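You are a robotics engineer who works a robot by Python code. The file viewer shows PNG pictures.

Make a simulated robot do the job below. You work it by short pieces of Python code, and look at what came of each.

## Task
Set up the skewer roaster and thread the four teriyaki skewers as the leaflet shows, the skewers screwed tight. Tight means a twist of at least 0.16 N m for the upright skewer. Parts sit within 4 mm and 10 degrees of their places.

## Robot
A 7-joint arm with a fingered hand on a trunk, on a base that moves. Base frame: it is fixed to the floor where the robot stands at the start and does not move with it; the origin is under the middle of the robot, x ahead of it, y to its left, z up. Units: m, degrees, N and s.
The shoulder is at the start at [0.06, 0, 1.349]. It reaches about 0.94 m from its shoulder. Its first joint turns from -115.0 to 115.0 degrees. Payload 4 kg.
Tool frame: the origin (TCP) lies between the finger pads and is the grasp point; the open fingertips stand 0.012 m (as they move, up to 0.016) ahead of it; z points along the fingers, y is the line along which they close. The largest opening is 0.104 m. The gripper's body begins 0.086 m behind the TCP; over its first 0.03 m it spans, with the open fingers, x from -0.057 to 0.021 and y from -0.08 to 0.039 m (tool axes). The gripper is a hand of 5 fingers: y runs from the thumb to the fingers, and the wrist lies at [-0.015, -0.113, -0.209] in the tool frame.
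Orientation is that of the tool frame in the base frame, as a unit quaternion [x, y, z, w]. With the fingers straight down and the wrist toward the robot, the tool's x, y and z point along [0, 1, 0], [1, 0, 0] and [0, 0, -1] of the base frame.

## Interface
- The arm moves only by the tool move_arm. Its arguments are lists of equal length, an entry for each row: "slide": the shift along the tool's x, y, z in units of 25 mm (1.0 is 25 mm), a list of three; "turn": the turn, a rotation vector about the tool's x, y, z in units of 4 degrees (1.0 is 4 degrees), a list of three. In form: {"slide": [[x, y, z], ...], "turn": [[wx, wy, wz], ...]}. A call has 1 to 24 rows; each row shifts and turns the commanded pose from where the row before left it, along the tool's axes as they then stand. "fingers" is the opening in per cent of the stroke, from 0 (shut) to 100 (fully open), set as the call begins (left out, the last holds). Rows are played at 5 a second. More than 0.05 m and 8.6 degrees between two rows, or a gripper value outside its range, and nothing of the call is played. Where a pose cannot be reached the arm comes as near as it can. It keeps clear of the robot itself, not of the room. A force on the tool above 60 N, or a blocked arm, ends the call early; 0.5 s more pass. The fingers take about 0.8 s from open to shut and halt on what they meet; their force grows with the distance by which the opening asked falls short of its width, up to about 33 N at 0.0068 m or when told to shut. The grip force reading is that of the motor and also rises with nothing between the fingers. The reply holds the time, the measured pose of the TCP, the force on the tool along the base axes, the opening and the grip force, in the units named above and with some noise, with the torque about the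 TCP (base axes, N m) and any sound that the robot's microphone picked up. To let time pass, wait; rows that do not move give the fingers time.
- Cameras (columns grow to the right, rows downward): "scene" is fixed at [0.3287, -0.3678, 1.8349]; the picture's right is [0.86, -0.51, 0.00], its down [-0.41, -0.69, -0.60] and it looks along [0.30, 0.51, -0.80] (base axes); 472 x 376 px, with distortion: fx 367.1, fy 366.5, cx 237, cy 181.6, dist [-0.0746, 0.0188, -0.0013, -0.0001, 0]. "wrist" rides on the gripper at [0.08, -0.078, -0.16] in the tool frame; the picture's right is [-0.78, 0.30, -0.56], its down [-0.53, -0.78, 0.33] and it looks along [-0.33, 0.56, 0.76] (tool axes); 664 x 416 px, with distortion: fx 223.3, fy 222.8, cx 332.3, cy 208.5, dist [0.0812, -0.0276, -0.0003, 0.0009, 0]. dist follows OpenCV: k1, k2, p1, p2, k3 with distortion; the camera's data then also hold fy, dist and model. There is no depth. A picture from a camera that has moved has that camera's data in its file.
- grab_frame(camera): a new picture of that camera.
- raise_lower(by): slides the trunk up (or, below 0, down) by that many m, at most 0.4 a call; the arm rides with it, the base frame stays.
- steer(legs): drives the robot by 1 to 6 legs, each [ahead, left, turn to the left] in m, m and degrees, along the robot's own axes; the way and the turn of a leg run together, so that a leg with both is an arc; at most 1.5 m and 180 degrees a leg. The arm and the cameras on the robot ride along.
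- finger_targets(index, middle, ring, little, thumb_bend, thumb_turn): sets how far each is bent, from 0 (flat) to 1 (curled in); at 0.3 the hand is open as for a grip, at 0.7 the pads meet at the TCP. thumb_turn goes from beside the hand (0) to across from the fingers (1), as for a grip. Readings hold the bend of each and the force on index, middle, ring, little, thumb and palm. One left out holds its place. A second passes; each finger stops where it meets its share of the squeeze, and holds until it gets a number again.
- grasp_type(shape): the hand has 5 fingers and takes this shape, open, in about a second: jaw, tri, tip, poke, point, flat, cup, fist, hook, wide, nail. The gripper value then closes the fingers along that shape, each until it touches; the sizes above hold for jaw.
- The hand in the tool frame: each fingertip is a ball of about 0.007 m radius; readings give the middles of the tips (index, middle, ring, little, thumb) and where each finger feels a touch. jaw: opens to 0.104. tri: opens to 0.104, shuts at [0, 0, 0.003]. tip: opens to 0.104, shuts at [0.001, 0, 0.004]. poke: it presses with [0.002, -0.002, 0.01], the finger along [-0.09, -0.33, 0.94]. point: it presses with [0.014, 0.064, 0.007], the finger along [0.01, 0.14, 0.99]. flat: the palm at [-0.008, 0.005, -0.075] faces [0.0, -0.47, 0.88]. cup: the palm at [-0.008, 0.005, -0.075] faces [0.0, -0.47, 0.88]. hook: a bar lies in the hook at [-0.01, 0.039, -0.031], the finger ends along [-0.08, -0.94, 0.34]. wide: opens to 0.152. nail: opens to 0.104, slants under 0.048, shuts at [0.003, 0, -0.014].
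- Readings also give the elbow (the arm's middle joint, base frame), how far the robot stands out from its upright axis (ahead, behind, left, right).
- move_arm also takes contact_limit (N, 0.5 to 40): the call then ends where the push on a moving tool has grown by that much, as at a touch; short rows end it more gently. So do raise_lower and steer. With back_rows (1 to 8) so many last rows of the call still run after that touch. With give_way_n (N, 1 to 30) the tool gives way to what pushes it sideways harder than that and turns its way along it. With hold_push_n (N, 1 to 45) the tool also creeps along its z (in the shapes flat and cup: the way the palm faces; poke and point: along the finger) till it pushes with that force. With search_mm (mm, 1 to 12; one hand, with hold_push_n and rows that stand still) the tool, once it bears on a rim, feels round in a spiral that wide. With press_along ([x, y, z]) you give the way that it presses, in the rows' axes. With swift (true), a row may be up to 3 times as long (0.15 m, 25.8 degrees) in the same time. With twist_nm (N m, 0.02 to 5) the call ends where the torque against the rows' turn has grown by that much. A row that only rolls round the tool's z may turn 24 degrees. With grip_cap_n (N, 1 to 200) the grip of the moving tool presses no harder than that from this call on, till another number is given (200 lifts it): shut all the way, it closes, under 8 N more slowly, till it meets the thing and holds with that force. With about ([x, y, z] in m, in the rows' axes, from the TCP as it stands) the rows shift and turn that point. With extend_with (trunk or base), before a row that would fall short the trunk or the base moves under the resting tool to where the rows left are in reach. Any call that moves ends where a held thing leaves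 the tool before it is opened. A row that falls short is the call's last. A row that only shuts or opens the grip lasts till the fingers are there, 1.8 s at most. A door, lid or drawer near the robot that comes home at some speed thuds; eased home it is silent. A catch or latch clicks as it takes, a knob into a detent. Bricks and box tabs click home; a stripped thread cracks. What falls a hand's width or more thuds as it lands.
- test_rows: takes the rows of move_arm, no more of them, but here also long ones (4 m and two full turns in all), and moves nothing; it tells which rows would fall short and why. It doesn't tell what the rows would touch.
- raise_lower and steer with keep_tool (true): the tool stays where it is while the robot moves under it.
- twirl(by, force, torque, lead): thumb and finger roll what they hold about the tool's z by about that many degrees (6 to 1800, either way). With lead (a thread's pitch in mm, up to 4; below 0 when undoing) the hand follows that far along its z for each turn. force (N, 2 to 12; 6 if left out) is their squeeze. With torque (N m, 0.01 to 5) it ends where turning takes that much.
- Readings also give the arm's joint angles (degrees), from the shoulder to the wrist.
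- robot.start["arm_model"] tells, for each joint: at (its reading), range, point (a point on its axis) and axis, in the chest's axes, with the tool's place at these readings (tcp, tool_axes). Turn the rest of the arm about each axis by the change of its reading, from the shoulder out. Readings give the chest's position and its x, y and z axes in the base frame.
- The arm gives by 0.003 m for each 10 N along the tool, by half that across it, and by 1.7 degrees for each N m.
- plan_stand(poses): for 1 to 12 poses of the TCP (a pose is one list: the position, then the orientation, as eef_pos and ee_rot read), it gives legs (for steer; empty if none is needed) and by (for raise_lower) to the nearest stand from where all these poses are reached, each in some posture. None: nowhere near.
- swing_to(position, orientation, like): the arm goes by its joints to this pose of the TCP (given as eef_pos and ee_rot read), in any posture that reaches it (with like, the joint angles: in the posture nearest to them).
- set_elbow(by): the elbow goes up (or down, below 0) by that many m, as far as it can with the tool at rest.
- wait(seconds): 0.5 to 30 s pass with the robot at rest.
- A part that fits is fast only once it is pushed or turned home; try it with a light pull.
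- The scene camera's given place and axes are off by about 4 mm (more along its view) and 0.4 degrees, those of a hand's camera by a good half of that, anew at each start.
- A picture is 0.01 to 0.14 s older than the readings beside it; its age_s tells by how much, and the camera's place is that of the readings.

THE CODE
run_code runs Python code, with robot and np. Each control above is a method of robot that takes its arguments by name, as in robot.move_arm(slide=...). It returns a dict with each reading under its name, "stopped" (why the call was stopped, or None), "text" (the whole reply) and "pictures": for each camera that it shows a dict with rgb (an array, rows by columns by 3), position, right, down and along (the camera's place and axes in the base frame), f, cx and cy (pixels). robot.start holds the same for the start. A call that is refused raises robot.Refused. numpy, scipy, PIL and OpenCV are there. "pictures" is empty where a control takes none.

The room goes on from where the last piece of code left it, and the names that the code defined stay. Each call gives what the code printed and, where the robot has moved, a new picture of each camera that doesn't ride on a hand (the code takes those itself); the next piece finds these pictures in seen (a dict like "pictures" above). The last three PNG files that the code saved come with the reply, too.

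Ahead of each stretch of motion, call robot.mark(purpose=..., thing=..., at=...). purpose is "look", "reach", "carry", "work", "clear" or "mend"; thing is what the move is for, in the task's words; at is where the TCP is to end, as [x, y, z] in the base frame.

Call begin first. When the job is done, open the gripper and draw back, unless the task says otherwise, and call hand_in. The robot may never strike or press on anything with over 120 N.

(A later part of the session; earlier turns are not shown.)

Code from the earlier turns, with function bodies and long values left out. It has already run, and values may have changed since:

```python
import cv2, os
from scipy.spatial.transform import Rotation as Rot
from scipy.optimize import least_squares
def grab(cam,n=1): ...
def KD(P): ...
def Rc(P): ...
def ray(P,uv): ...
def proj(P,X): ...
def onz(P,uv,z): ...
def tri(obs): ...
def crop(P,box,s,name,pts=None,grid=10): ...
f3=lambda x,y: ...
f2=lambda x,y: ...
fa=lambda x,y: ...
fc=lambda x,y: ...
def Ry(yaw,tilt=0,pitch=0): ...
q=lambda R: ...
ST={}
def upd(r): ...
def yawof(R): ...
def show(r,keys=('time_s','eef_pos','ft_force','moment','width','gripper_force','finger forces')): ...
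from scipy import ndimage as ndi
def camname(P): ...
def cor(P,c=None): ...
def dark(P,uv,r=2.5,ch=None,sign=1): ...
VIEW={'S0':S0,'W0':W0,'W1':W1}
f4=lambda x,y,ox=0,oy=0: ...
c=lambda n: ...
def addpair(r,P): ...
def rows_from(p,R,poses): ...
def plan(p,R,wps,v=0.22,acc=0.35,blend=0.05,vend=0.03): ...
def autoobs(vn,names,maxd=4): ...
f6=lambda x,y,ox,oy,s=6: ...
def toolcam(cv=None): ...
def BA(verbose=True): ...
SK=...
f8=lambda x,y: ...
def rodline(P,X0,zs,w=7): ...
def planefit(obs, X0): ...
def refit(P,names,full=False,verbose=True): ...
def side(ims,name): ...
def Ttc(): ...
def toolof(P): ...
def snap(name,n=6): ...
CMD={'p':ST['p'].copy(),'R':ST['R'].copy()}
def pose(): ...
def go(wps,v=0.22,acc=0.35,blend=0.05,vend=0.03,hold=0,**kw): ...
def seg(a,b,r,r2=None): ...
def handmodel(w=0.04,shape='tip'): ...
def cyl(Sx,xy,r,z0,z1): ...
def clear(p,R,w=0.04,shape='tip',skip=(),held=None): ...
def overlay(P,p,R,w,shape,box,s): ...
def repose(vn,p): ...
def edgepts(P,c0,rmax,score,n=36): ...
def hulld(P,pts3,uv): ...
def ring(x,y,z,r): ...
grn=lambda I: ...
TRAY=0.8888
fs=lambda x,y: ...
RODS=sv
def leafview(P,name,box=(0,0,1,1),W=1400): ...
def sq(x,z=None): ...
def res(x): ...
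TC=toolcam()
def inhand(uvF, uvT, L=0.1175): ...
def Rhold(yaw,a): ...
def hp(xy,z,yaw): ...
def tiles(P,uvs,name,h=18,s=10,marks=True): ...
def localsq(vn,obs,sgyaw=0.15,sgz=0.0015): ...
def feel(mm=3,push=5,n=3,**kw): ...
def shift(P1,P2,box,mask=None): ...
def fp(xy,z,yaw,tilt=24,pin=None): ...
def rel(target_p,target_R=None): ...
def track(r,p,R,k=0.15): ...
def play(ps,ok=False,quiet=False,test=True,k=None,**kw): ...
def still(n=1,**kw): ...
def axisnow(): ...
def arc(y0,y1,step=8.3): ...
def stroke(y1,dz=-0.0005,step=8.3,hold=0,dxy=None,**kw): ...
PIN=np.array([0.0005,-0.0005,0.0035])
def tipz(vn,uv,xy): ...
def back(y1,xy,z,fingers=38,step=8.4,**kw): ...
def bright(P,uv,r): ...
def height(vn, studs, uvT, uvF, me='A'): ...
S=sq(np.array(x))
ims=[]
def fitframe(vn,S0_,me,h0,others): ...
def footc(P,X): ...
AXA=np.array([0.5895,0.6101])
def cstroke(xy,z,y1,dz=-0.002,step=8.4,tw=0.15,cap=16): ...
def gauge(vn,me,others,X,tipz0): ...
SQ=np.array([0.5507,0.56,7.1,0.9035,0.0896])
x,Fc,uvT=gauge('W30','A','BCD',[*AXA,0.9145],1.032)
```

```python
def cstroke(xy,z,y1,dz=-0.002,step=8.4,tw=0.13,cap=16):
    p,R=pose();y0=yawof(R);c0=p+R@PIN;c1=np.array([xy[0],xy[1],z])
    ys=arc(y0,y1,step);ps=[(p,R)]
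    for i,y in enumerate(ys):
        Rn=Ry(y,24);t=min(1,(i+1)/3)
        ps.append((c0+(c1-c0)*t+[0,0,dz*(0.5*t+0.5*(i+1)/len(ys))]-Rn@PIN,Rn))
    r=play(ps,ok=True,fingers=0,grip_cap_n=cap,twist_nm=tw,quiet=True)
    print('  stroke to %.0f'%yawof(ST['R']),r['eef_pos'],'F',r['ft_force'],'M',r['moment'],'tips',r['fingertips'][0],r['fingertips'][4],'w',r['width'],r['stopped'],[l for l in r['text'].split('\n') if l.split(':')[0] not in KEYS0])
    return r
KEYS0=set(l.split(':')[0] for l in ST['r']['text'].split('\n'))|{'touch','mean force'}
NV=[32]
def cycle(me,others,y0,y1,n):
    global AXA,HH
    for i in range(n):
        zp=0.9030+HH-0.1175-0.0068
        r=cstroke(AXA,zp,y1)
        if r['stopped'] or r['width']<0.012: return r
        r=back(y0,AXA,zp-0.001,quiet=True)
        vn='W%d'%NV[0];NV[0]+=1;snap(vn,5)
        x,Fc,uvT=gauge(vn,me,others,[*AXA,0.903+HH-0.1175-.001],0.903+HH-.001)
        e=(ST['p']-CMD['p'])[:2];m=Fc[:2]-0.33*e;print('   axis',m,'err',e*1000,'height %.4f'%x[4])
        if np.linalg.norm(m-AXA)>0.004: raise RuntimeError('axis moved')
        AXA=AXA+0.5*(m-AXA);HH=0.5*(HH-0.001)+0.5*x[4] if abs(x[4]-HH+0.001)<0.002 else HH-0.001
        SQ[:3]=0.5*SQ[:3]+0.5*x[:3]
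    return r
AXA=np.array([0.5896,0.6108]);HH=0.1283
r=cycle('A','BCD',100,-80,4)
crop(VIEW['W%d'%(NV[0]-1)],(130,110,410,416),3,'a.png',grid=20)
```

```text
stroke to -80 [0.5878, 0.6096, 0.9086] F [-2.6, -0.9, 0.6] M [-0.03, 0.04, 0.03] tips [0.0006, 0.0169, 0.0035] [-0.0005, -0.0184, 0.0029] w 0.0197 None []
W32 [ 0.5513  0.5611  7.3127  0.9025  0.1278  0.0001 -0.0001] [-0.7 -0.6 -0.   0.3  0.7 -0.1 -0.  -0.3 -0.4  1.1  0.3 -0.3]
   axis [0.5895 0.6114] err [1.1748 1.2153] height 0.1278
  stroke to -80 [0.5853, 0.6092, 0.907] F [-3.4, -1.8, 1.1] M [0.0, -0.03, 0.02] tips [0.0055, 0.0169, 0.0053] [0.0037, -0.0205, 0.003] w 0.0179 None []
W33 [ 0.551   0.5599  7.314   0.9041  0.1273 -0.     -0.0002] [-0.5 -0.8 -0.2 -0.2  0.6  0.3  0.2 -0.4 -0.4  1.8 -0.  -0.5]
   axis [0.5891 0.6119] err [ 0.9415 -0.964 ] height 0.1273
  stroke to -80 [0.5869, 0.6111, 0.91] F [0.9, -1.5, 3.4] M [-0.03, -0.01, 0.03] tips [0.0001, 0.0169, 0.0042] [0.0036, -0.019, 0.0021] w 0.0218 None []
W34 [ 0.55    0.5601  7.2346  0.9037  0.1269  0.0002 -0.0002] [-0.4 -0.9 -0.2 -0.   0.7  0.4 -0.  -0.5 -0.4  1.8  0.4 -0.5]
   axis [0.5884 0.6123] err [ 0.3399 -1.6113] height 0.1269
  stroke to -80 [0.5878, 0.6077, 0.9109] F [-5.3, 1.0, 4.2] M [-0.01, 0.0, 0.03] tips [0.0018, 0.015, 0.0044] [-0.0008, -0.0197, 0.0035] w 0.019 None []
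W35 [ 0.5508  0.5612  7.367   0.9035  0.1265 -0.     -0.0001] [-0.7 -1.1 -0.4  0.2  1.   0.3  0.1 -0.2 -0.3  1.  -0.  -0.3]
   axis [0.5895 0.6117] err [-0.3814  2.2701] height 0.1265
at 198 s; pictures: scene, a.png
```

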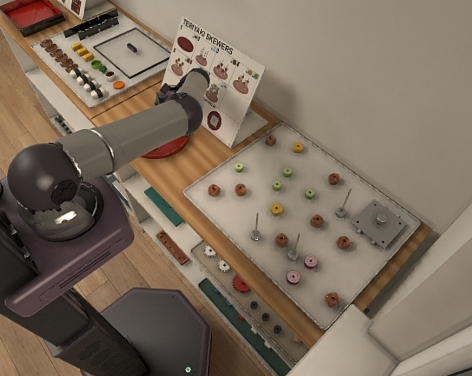

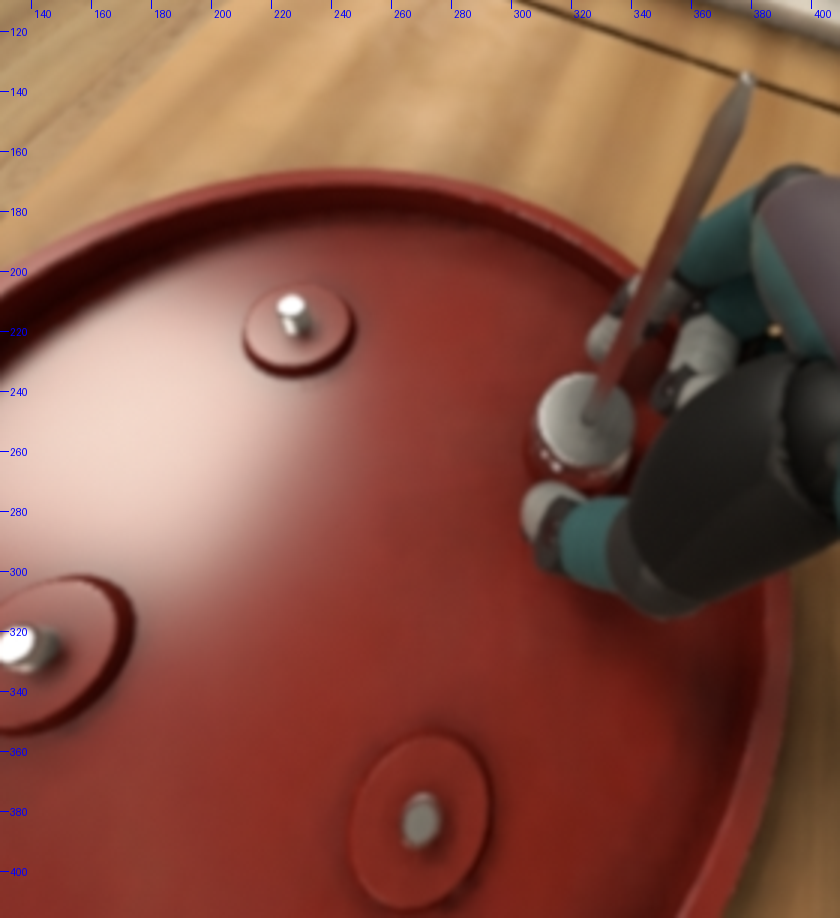

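```python
def cycle(me,others,y0,y1,n,gauged=True):
    global AXA,HH
    sink=0.0011*abs(y1-y0)/360
    for i in range(n):
        zp=0.9030+HH-0.1175-0.0062
        r=cstroke(AXA,zp,y1,dz=-0.001)
        if r['stopped'] or r['width']<0.012: return r
        HH-=sink
        r=back(y0,AXA,zp-sink,quiet=True)
        vn='W%d'%NV[0];NV[0]+=1;snap(vn,5)
        if gauged:
            x,Fc,uvT=gauge(vn,me,others,[*AXA,0.903+HH-0.1175],0.903+HH)
            if abs(x[4]-HH)<0.002: HH+=0.4*(x[4]-HH)
            SQ[:3]=0.5*SQ[:3]+0.5*x[:3]
        else: Fc=footc(VIEW[vn],[*AXA,0.903+HH-0.1175])[0]
        e=(ST['p']-CMD['p'])[:2];m=Fc[:2]-0.33*e;print('   axis',m,'err',e*1000,'HH %.4f'%HH)
        if np.linalg.norm(m-AXA)>0.004: raise RuntimeError('axis moved')
        AXA=AXA+0.4*(m-AXA)
    return r
HH=0.1265
r=cycle('A','BCD',100,-80,5)
P=snap('Wx',5);crop(P,(130,110,410,416),3,'a.png',grid=20)
```

```text
stroke to -80 [0.5877, 0.6078, 0.9057] F [-1.1, -3.0, 0.4] M [-0.04, -0.01, 0.0] tips [0.0048, 0.0145, 0.005] [0.0046, -0.0203, 0.0031] w 0.019 None []
W36 [ 0.5511  0.5598  7.3694  0.9042  0.1253  0.0001 -0.0001] [-1.  -0.7 -0.   0.7  1.  -0.3 -0.1 -0.2 -0.5  0.7  0.3 -0.2]
   axis [0.5894 0.6103] err [1.1925 0.844 ] HH 0.1257
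  stroke to -74 [0.587, 0.6089, 0.9059] F [-1.1, 0.4, -0.3] M [0.02, -0.01, 0.16] tips [0.0032, 0.016, 0.0039] [0.0006, -0.0202, 0.0026] w 0.0183 stopped in row 24: the torque grew by the amount asked; the commanded pose is now the measured one ['stopped in row 24: the torque grew by the amount asked; the commanded pose is now the measured one']
at 217 s; pictures: scene, a.png
```

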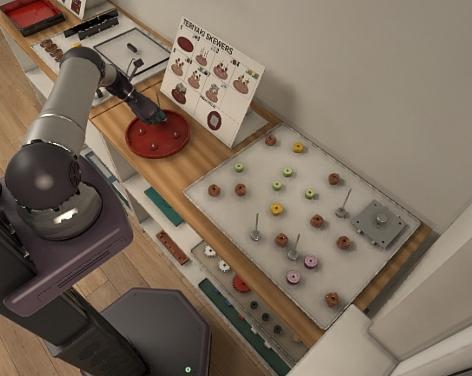

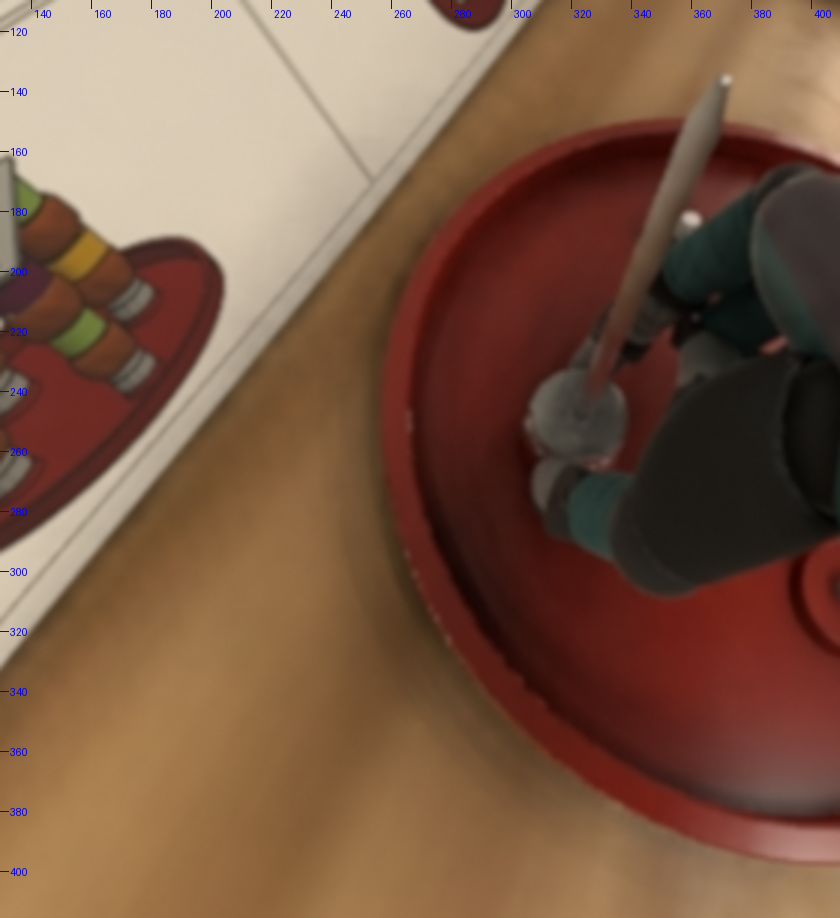

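```python
def mz(n=4):
    M=[]
    for i in range(n):
        r=upd(robot.wait(seconds=0.5));f=np.array(r['mean force'] if 'mean force' in r else r['ft_force'])
        m=np.array(r['fingertips']);d=ST['R']@((m[0]+m[4])/2)
        M.append(r['moment'][2]-np.cross(d,f)[2])
    return np.round(M,3),round(float(np.mean(M)),3)
def tighten(deg,tw,step=1.5,**kw):
    p,R=pose();m=np.array(ST['r']['fingertips']);cen=p+R@PIN
    ps=[]
    for i in range(1,int(deg/step)+1):
        Rn=Rot.from_euler('z',-i*step,degrees=True).as_matrix()@R;ps.append((cen-Rn@PIN,Rn))
    r=play(ps,ok=True,twist_nm=tw,quiet=True,**kw)
    print('  tighten to %.1f'%yawof(ST['R']),r['eef_pos'],'F',r['ft_force'],'M',r['moment'],'tips',r['fingertips'][0],r['fingertips'][4],'w',r['width'],r['stopped'],[l for l in r['text'].split('\n') if l.split(':')[0] not in KEYS0])
    return r
r=tighten(15,0.09,grip_cap_n=18)
print(mz(4))
P=snap('Wy',5);side([crop(VIEW[v],(230,110,450,400),3,None,grid=20) for v in('Wx','Wy')],'a.png')
```

```text
tighten to -79.8 [0.5872, 0.6092, 0.9057] F [-2.3, -0.6, 0.3] M [-0.04, 0.01, 0.26] tips [0.0019, 0.0158, 0.0039] [0.0017, -0.0199, 0.0035] w 0.0199 stopped in row 7: the torque grew by the amount asked; the commanded pose is now the measured one ['stopped in row 7: the torque grew by the amount asked; the commanded pose is now the measured one']
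(array([0.247, 0.278, 0.249, 0.279]), 0.263)
at 221 s; pictures: scene, a.png
```

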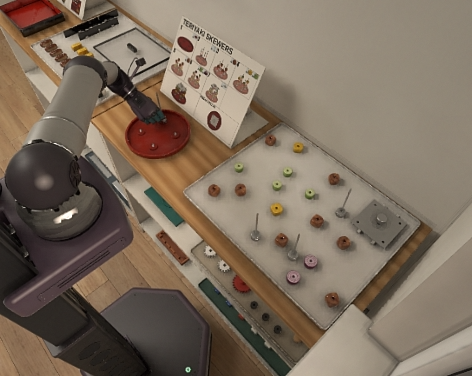

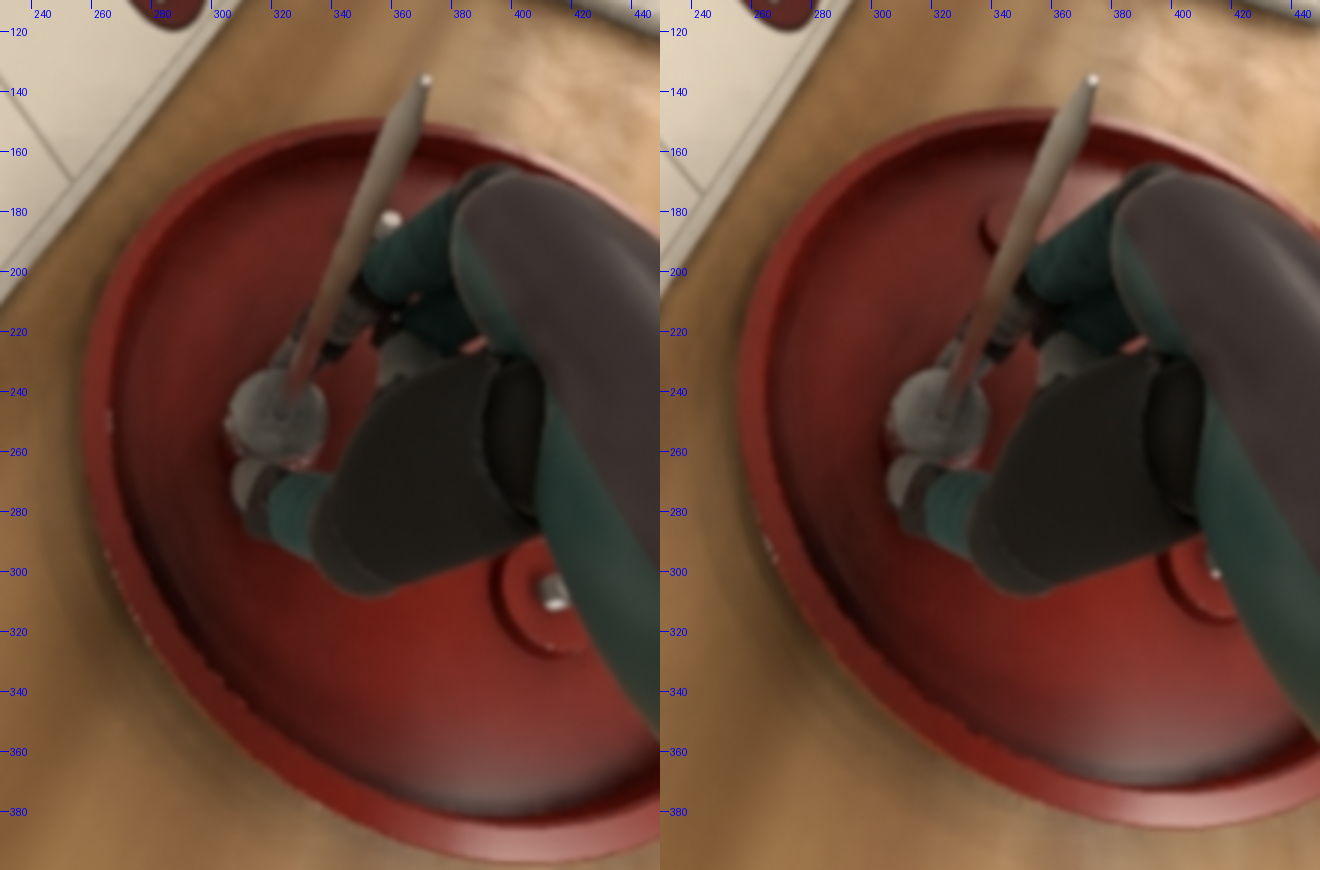

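```python
SQ[3]=0.9035;STUD=sq(SQ);print(SQ)
RODS['A']=(AXA.copy(),0.8945,1.029)
# newest places of the standing skewers
for n,ob in dict(s2=[('S0',fa(464,585)),('W1',f4(343,566,0,140)),('W3',f6(795,987,220,170)),('W13',f2(548,733))],s3=[('S0',fa(716,712)),('W1',f4(1007,619,0,140)),('W0',f4(750,197)),('W3',f2(866,676))],s4=[('S0',fa(1026,440)),('W1',f4(1280,84,0,140)),('W8',f2(957,357))]).items():
    X_,e=tri([(c(v),uv) for v,uv in ob]);print(n,X_,np.round(e,4));SK[n]=X_[:2];RODS[n]=(SK[n],TRAY,1.0225)
for n in 'BCD':
    for ys in (range(-60,-150,-15),):
        ps=[fp(STUD[n],1.05,-70)]+[fp(STUD[n],0.903,y) for y in ys]
        print(n,list(ys));play(ps,test='only')
print([(y,clear(*fp(SK['s2'],0.897,y),w=0.04,skip=('s2f','s2'))[0]) for y in range(-70,30,10)])
p,R=pose();yg=-28
ps=plan(p,R,[fp(AXA,1.065,-72)+(0.025,),([0.62,0.33,1.10],None),fp(SK['s2'],1.065,yg)+(0.03,),fp(SK['s2'],1.0,yg)],v=0.24,acc=0.4,vend=0.1)
print(len(ps),[clear(a,b,0.04,skip=('Af',))[0] for a,b in ps]);play(ps,test='only')
```

```text
[0.5509 0.5602 7.3383 0.9035 0.0896]
s2 [0.6313 0.0368 1.0208] [0.0012 0.001  0.0007 0.0015]
s3 [ 0.689  -0.0683  1.0193] [0.0004 0.001  0.0015 0.0013]
s4 [ 0.8959 -0.0268  1.0172] [0.0009 0.0007 0.0006]
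B [-60, -75, -90, -105, -120, -135]
7 would fall short: row 6, 7 (row 6: the arm would meet the robot's body; short by 0.002 m and 16.0 degrees; no clear posture reaches the last pose from here; it does with the base 0.071 m ahead and 0.071 to the left; it does with the tool turned by [19.0, -20.0, 12.0] degrees about the base axes; with extend_with the robot looks for a place from which the rows are in reach)
C [-60, -75, -90, -105, -120, -135]
7 would fall short: row 7 (row 7: the arm would meet the robot's body; short by 0.0 m and 12.0 degrees; the last pose is in reach with the trunk moved by -0.05 m; with extend_with the robot looks for a place from which the rows are in reach)
D [-60, -75, -90, -105, -120, -135]
7 every row is in reach
[(-70, (18, 'c6')), (-60, (13, 'c6')), (-50, (9, 'c6')), (-40, (7, 'c6')), (-30, (7, 'c6')), (-20, (8, 'c6')), (-10, (2, 'c6')), (0, (0, 'c6')), (10, (0, 'c6')), (20, (0, 'c6'))]
19 [(11, 'A'), (11, 'A'), (11, 'A'), (17, 'A'), (32, 'A'), (51, 'A'), (90, 'A'), (133, 'A'), (178, 'A'), (188, 'leaflet'), (184, 'c2'), (174, 'c2'), (144, 's2'), (105, 's2'), (76, 's2'), (61, 's2'), (39, 's2'), (17, 's2'), (10, 's2')]
19 every row is in reach
at 221 s; pictures: scene
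```

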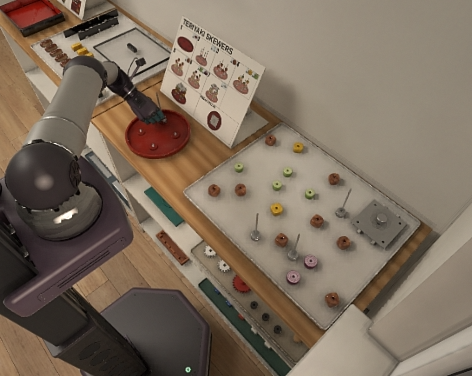

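```python
robot.mark(purpose='clear',thing='skewer',at=[*map(float,AXA),1.06])
r=still(1,fingers=39,quiet=True)
robot.mark(purpose='reach',thing='skewer',at=[*map(float,SK['s2']),0.90])
p,R=pose()
ps=plan(p,R,[fp(AXA,1.065,-72)+(0.025,),([0.62,0.33,1.10],None),fp(SK['s2'],1.065,yg)+(0.03,),fp(SK['s2'],1.0,yg),fp(SK['s2'],0.92,yg)],v=0.24,acc=0.4)
r=play(ps)
def skview(vn,xy,box=(270,130,400,320),s=6):
    P=snap(vn,6);p,R=toolof(P);r=ST['r']
    return crop(P,box,s,None,proj(cor(P),[[*xy,z] for z in (0.889,0.9035,1.0215)]+[p+R@np.array(r['fingertips'][i]) for i in (0,4)]),grid=20)
skview('W40',SK['s2']).save('a.png')
S5=grab('scene',8);crop(S5,(118,80,198,165),10,'b.png',proj(cor(S5),[[*AXA,z] for z in (0.8945,0.911,1.0285)]))
```

```text
cmd [0.6309 0.0349 0.923 ] err mm [-3.8 -1.7  0.1]
{'time_s': 229.1, 'eef_pos': [0.6271, 0.0332, 0.9231], 'ft_force': [0.0, -0.4, 0.8], 'moment': [0.01, -0.04, 0.0], 'width': 0.0394, 'gripper_force': 0.1, 'finger forces': [0.0, 0.0, 0.0, 0.0, 0.0, 0.0]} yaw -28.4 zax [ 0.194  0.362 -0.912] stopped None
at 229 s; pictures: scene, a.png, b.png
```

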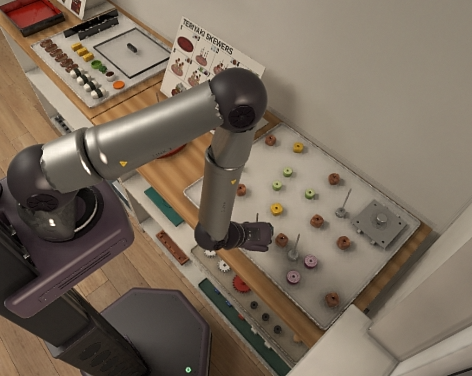

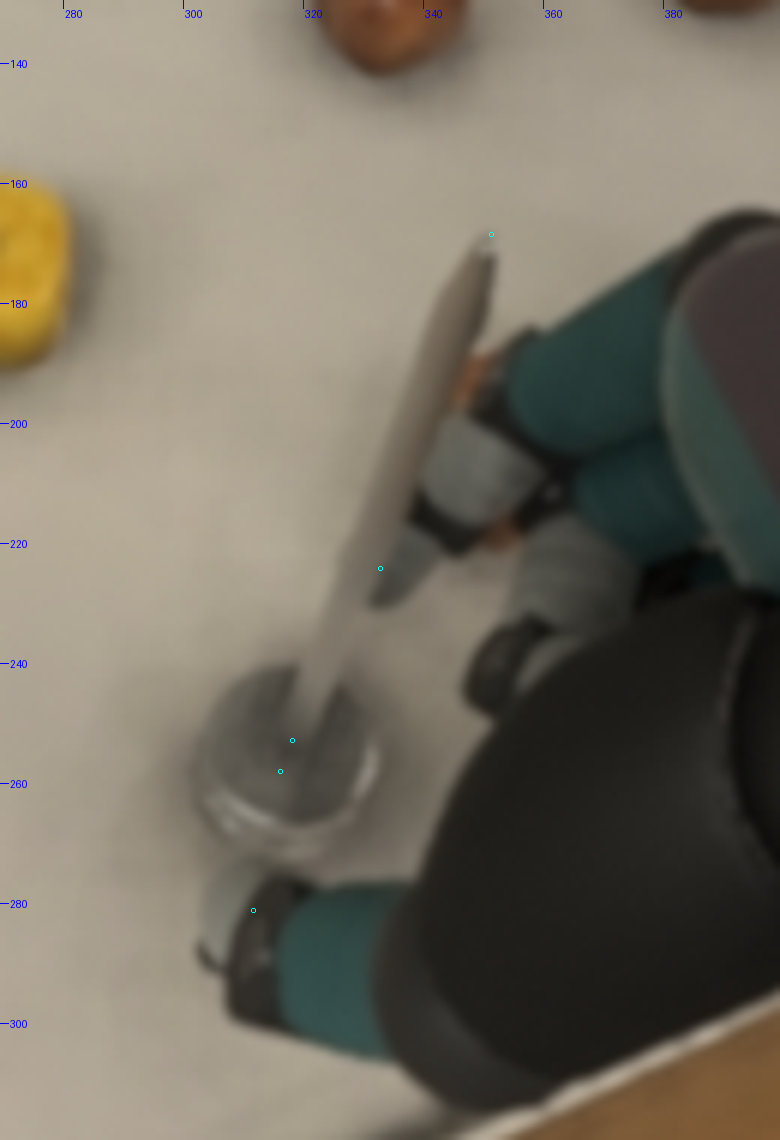

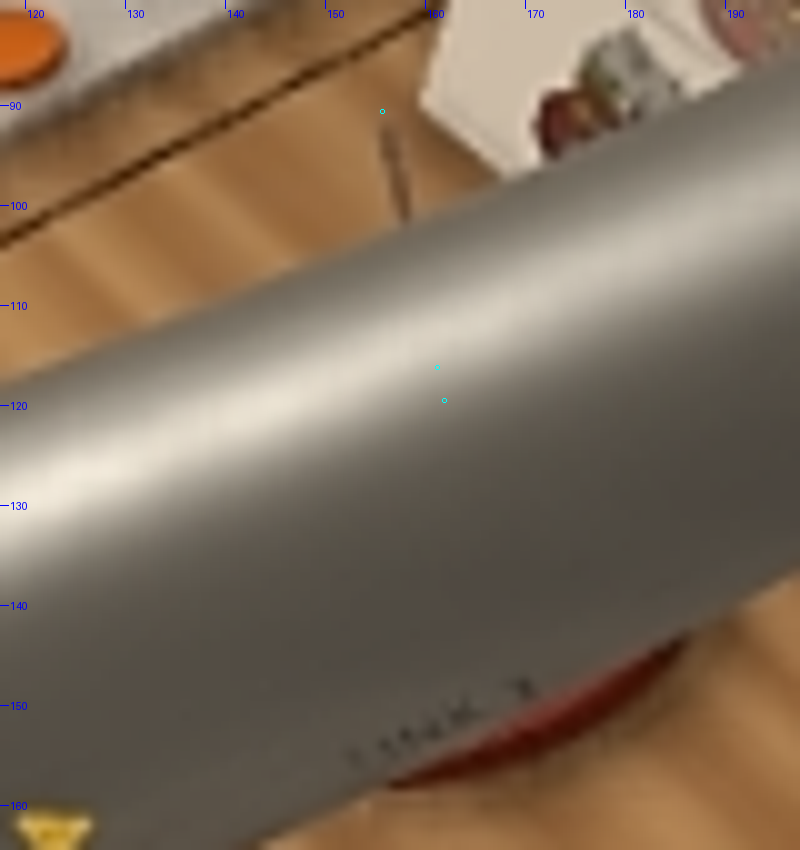

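```python
def play(ps,ok=False,quiet=False,test=True,k=None,**kw):
    p,R=pose(); sl,tu=rows_from(p,R,ps); assert len(sl)<=24,len(sl)
    if test:
        t=robot.test_rows(slide=sl,turn=tu)
        if test=='only': print(len(sl),t['text'].split('\n')[0]); return t
        if 'every row is in reach' not in t['text']: raise RuntimeError(t['text'])
    r=robot.move_arm(slide=sl,turn=tu,**kw)
    if k is None: k=0.15+min(0.55,1.5*np.linalg.norm(ps[-1][0]-p))
    track(r,*ps[-1],k=k)
    if not quiet:
        print('  at',r['eef_pos'],'err',((ST['p']-ps[-1][0])*1000).round(1),'rot',np.degrees(Rot.from_matrix(ST['R']@ps[-1][1].T).as_rotvec()).round(2),'F',r.get('mean force',r['ft_force']),'w',r['width'],'ff',r['finger forces'],r['stopped'] or '',[l for l in r['text'].split('\n') if l.split(':')[0] not in KEYS0 and not l.startswith('stopped')] or '')
    if r['stopped'] and not ok: raise RuntimeError(r['text'])
    return r
CMD['p']=CMD['p']+0.7*(ST['p']-CMD['p']);CMD['R']=CMD['R']@Rot.from_rotvec(0.7*Rot.from_matrix(CMD['R'].T@ST['R']).as_rotvec()).as_matrix()
Fc=onz(c('W40'),f6(286,748,270,130),0.9035);Tc=onz(c('W40'),f6(485,245,270,130),1.0215);print(Fc,Tc)
xy=(Fc[:2]+Tc[:2])/2
PIN=np.array([0.0003,-0.0005,0.0035])
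r=go([fp(xy,0.8985,yg)],v=0.06,acc=0.15,fingers=36,test=False)
a=skview('W41',xy,s=5)
p,R=toolof(VIEW['W41']);print('off',R.T@(np.array([*xy,0.8985])-p)-PIN)
a.save('a.png')
```

```text
[0.6301 0.0379 0.9035] [0.6302 0.0376 1.0215]
  at [0.6276, 0.035, 0.9004] err [-2.2 -1.  -1.2] rot [ 0.25 -0.04 -0.46] F [0.4, 1.0, 0.4] w 0.0358 ff [0.0, 0.1, 0.0, 0.1, 0.0, 0.0]  
off [ 0.0023  0.0014 -0.0003]
at 230 s; pictures: scene, a.png
```

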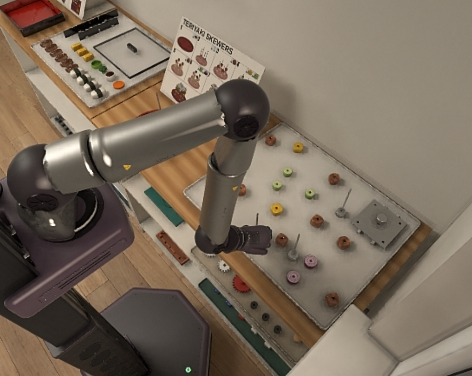

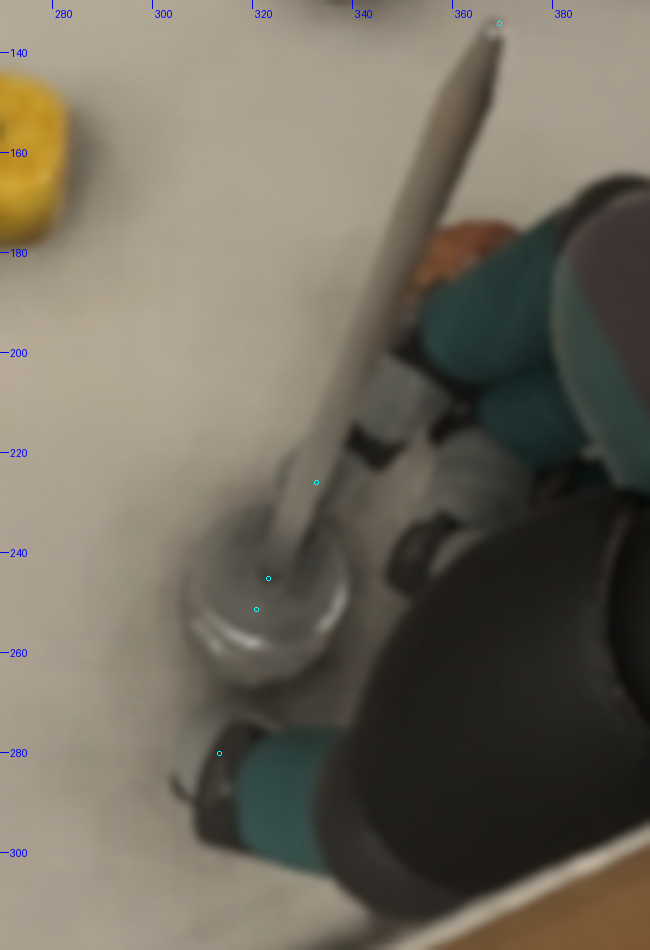

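```python
def nudge(dw,**kw):
    p,R=pose();return play([(p+np.array(dw),R)],test=False,**kw)
p,R=toolof(VIEW['W41']);d=np.array([*xy,0.8985])-(p+R@PIN);d[2]=0
r=nudge(d*0.9)
off=ST['R'].T@(np.array([*xy,0.8985])-ST['p'])-PIN;print(off)
assert abs(off[0])<0.0017
r=still(1,fingers=0,grip_cap_n=15);print(r['fingertips'],r.get('touch'))
skview('W42',xy,s=5).save('a.png')
```

```text
at [0.6296, 0.0366, 0.8997] err [-1.8 -0.2 -1.7] rot [ 0.18 -0.05 -0.28] F [0.3, -1.1, 0.5] w 0.0358 ff [0.0, 0.0, 0.0, 0.0, 0.0, 0.0]  
[ 0.0004  0.0005 -0.0019]
  at [0.6303, 0.0359, 0.9004] err [-0.8 -0.8 -0.7] rot [ 0.18 -0.03 -0.33] F [0.22, -0.11, 0.56] w 0.0199 ff [14.1, 0.0, 0.0, 0.1, 14.0, 0.0]  
[[0.0022, 0.0157, 0.0036], [-0.0082, -0.004, -0.0537], [-0.0247, -0.0071, -0.0611], [-0.0356, -0.0081, -0.067], [-0.0007, -0.0192, 0.0026]] [[0.001, 0.0118, 0.0053], None, None, None, [-0.0011, -0.0153, 0.0034]]
at 233 s; pictures: scene, a.png
```

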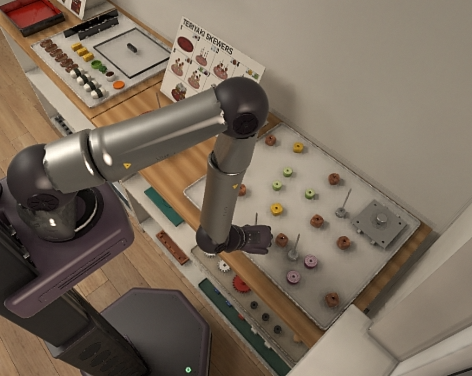

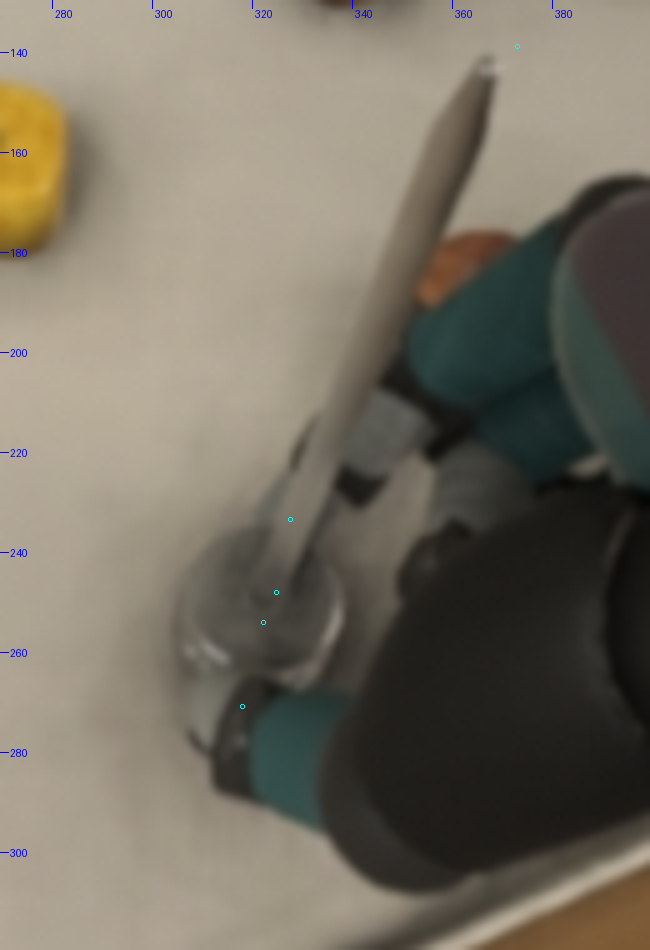

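```python
del RODS['s2']
HELD=np.array(seg([0,0,0.012],[0,0,0],0.014)+seg([0,0,0],[0.051,0,-0.114],0.003))
robot.mark(purpose='carry',thing='skewer',at=[*map(float,STUD['B'][:2]),0.915])
p,R=pose();B=STUD['B'][:2]
print([(y,clear(*fp(B,0.9,y),w=0.04)[0]) for y in range(50,85,5)])
ps=plan(p,R,[(p+[0,0,0.075],R),([0.53,0.30,0.99],None),fp(B+[-0.012,-0.062],0.95,64)],blend=0.06,v=0.24,acc=0.35)
print([clear(a,b,0.028,held=HELD)[0] for a,b in ps])
r=play(ps,contact_limit=None) if False else play(ps)
print(r['fingertips'],r.get('touch'))
P=snap('W43',8)
crop(P,(200,110,440,340),5,'a.png',proj(cor(P),list(STUD.values())),grid=20)
```

```text
[(50, (15, 'Af')), (55, (11, 'Af')), (60, (8, 'Af')), (65, (5, 'A')), (70, (-1, 'A')), (75, (-5, 'A')), (80, (-3, 'A'))]
[(18, 'c6'), (38, 'c6'), (72, 'c6'), (94, 'c6'), (84, 'c3'), (60, 'c2'), (52, 'c2'), (62, 'c2'), (84, 'c2'), (95, 'c2'), (115, 'c2'), (148, 'c2'), (120, 'A'), (90, 'A'), (75, 'A'), (66, 'A')]
  at [0.4897, 0.5356, 0.9521] err [-0.8 -1.  -1. ] rot [-0.17 -0.26 -0.1 ] F [-0.3, -0.3, -0.9] w 0.0197 ff [13.4, 0.0, 0.0, 0.0, 13.4, 0.0]  
[[0.0022, 0.0157, 0.0036], [-0.0077, -0.0023, -0.0595], [-0.0255, -0.0037, -0.0663], [-0.0371, -0.0053, -0.0712], [0.0016, -0.0189, 0.0033]] [[0.0023, 0.0119, 0.0047], None, None, None, [0.0018, -0.0137, 0.0041]]
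at 237 s; pictures: scene, a.png
```

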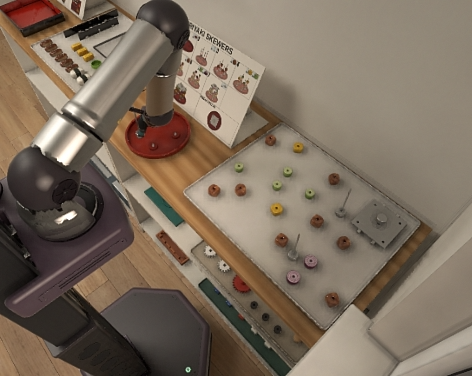

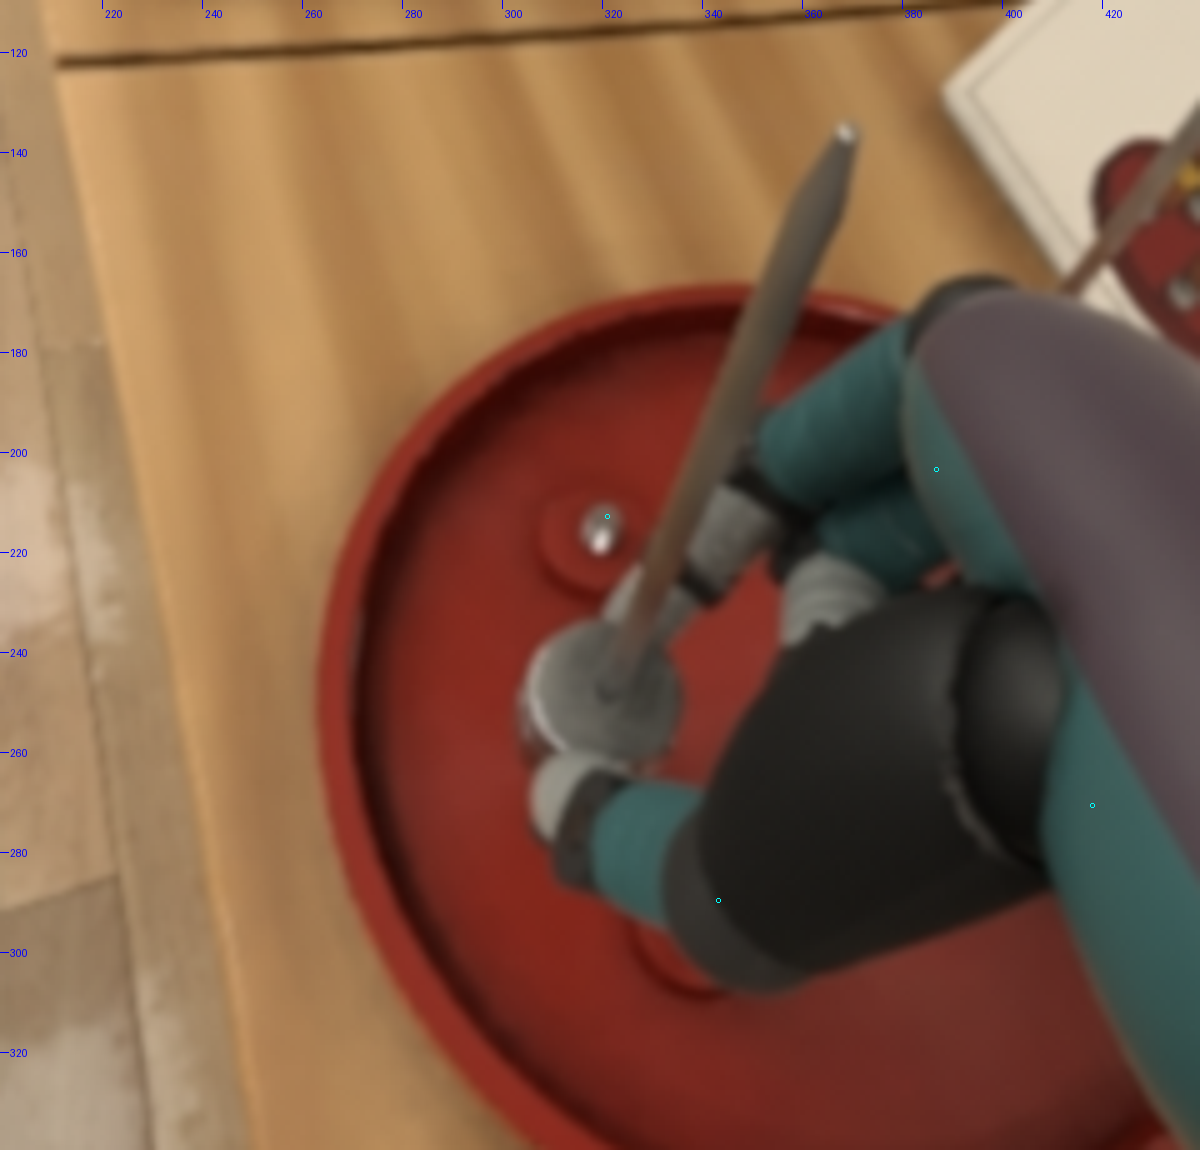

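```python
HMASK=np.zeros((416,664),np.uint8)
cv2.fillPoly(HMASK,[np.array([(300,300),(298,255),(300,228),(322,205),(345,185),(375,160),(410,160),(470,195),(545,255),(664,262),(664,416),(462,416),(462,380),(425,335),(405,300),(375,320),(335,320)])],1)
def rimpts(P,cen,z,Ro,extra=None):
    Q=cor(P);I=P['rgb'].astype(float);g=ndi.gaussian_filter((I[...,0]-I[...,1])/(I[...,0]+I[...,1]+10),0.5);out=[]
    for a in np.radians(np.arange(0,360,3.)):
        n=np.array([np.cos(a),np.sin(a),0]);X=np.array([cen[0],cen[1],z])+n*Ro
        if (Q['position']-X)@n>-0.005 or (X-Q['position'])@Q['along']<0.08: continue
        s=np.arange(-.005,.00501,.0002);U=proj(Q,X+s[:,None]*n)
        if U.min()<3 or U[:,0].max()>660 or U[:,1].max()>412 or HMASK[U[:,1].astype(int),U[:,0].astype(int)].any(): continue
        v=ndi.map_coordinates(g,[U[:,1],U[:,0]],order=1);lo=v[-6:].mean();hi=v.max()
        if hi<0.36 or not 0.05<lo<0.25: continue
        k=np.where(v>(lo+hi)/2)[0][-1]
        if k>=len(s)-4: continue
        t=(v[k]-(lo+hi)/2)/(v[k]-v[k+1]);out.append(U[k]+(U[k+1]-U[k])*t)
    return out
def rimfit(P,cen,z,Ro,fixz=None,fixR=True,sz=0.002):
    x=np.array([cen[0],cen[1],z,Ro]);Q=cor(P)
    for it in range(2):
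        pts=rimpts(P,x[:2],x[2],x[3]);D=np.array([ray(Q,u)[1] for u in pts]);o=Q['position']
        def res(y):
            X=o+D*((y[2]-o[2])/D[:,2])[:,None]
            return np.r_[(np.linalg.norm(X[:,:2]-y[:2],axis=1)-y[3])/.0004,(y[2]-z)/sz,(y[3]-Ro)/(1e-5 if fixR else 1)]
        s=least_squares(res,x,x_scale=.001,loss='soft_l1');x=s.x
    return x,len(pts),float(np.median(abs(s.fun))*0.4)
for vn,sqx in (('W30',[0.5504,0.5601,0.9029]),('W31',[0.552,0.5614,0.9029]),('W26',[0.559,0.548,0.9039]),('W25',[0.5573,0.5469,0.9025]),('W18',[0.5502,0.5654,0.9043]),('W16',[0.5491,0.5643,0.9027]),('W36',[0.5511,0.5598,0.9042])):
    x,n,e=rimfit(VIEW[vn],sqx[:2],sqx[2]+0.0,0.115,fixR=False,sz=1e-5);x2=rimfit(VIEW[vn],sqx[:2],sqx[2]+0.003,0.115,fixR=False,sz=1e-5)[0];print(vn,(x[:2]-sqx[:2])*1000,x[3],n,round(e,2),'| +3mm',(x2[:2]-sqx[:2])*1000,x2[3])
ST['hF']=0.0062
F,a,pc=inhand(f6(605,693,200,110,5),bright(VIEW['W43'],f6(846,132,200,110,5),2.5));print(F,a,pc)
print(onz(c('W43'),f6(604,520,200,110,5),0.9035),STUD['B'])
```

```text
W30 [ 1.1769 -0.6101] 0.11396240636178268 41 0.09 | +3mm [ 1.8829 -0.9698] 0.11213065099035653
W31 [ 1.1425 -0.6397] 0.11384387388615716 42 0.12 | +3mm [ 1.8862 -1.0357] 0.11200733725379163
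W26 [ 1.1378 -0.6837] 0.1138719252118491 41 0.11 | +3mm [ 1.8408 -1.1022] 0.11222860043733442
W25 [-0.2282  0.16  ] 0.11473919727072278 60 0.06 | +3mm [-0.8629  0.2279] 0.11348326016729264
W18 [ 0.2125 -0.4249] 0.11339401954178419 33 0.06 | +3mm [ 0.1423 -0.6052] 0.11165702670842623
W16 [ 0.3166 -1.5886] 0.11421987588482004 65 0.14 | +3mm [ 0.3746 -2.7373] 0.11279845320955513
W36 [ 1.2392 -0.8347] 0.11377658095338272 41 0.1 | +3mm [ 1.99   -1.1817] 0.11191414869405523
[ 0.0057 -0.0025 -0.0008] [ 0.4003  0.0234 -0.9161] [ 0.002  -0.0009  0.0044]
[0.4998 0.5979 0.9035] [0.5007 0.5989 0.9035]
at 237 s; pictures: none, as the robot has not moved
```

```python
RO=0.1162;DZR=-0.004
def dishnow(vn):
    x,n,e=rimfit(VIEW[vn],SQ[:2],SQ[3]+DZR,RO);print('   dish',x[:3],n,round(e,2))
    return sq(np.array([x[0],x[1],SQ[2],x[2]-DZR,SQ[4]]))
print(dishnow('W43')['B']);print(dishnow('W36')['A'])
AX=a.copy();BT=F-a*0.0155+[0,0.0005,0]
tgt=(onz(c('W43'),f6(604,520,200,110,5),0.9035)[:2]+STUD['B'][:2])/2
p1,R1=hp(tgt,0.9085,55)
r=go([(p1+[0,-0.004,0.025],R1,0.03),(p1,R1)],v=0.1,acc=0.2,vend=0.015,hold=1)
P=snap('W44',8);p,R=toolof(P);S=dishnow('W44');print(S['B'],p+R@BT)
crop(P,(200,110,440,400),4,'a.png',proj(cor(P),list(S.values())+[p+R@(BT+AX*h) for h in (0,0.0155,0.133)]),grid=20)
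```

```text
dish [0.5512 0.5604 0.8989] 42 0.14
[0.5011 0.5991 0.9029]
   dish [0.5514 0.5594 0.9003] 42 0.11
[0.5901 0.6096 0.9043]
  at [0.5053, 0.5976, 0.9196] err [-0.1  0.4 -1.4] rot [-0.07  0.45  0.09] F [0.5, -0.1, -0.5] w 0.0195 ff [13.7, 0.0, 0.0, 0.0, 13.6, 0.0]  
   dish [0.551  0.56   0.8996] 37 0.05
[0.5009 0.5987 0.9036] [0.5    0.5987 0.9071]
at 239 s; pictures: scene, a.png
```

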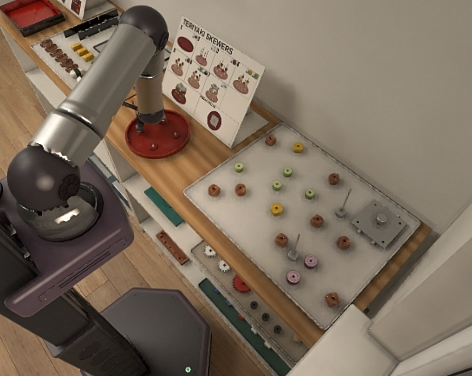

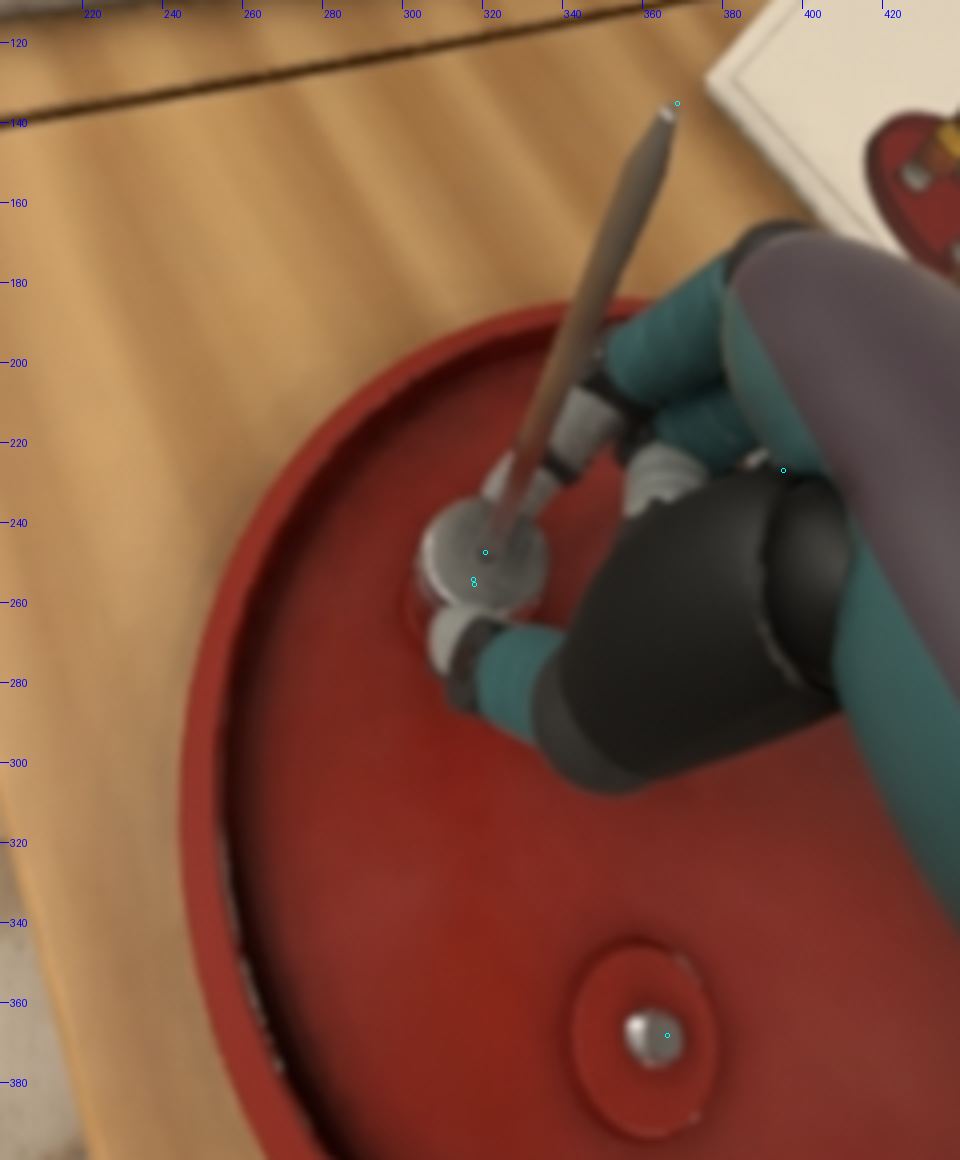

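```python
def lower(d,n=10,st=0.0012,lim=3):
    p0,R0=pose();p1=p0+[d[0],d[1],-0.001]
    return play([(p1,R0)]+[(p1-[0,0,st*i],R0) for i in range(1,n+1)],ok=True,contact_limit=lim,test=False)
r=lower([-0.0002,-0.0007],lim=3.5)
P=snap('W45',8);p,R=toolof(P);S=dishnow('W45')
uvT=bright(P,proj(TC,BT+AX*0.133)[0],7);uvT=bright(P,uvT,2.5)
Fc=footc(P,p+R@(BT+AX*0.0155))[0]
F,a,pc=inhand(proj(cor(P),Fc)[0],uvT);print('foot top',p+R@F,'axis',R@a,'tip over stud',(p+R@(F+a*0.1175))[2]-S['B'][2],S['B'])
crop(P,(200,110,440,400),4,'a.png',proj(cor(P),list(S.values())+[p+R@(BT+AX*h) for h in (0,0.0155,0.133)]),grid=20)
```

```text
at [0.5042, 0.5982, 0.915] err [-1.   1.6  7.3] rot [-0.05  0.34  0.07] F [1.2, 2.2, -1.5] w 0.0195 ff [14.6, 0.0, 0.0, 0.1, 11.9, 0.1] stopped in row 5: the force on the tool changed by as much as was asked; the commanded pose now lies on the row's line, as far along as the tool got 
   dish [0.5507 0.5609 0.899 ] 37 0.07
foot top [0.4992 0.5992 0.9172] axis [-0.0078 -0.0117  0.9999] tip over stud 0.13175771999517938 [0.5005 0.5996 0.903 ]
at 241 s; pictures: scene, a.png
```

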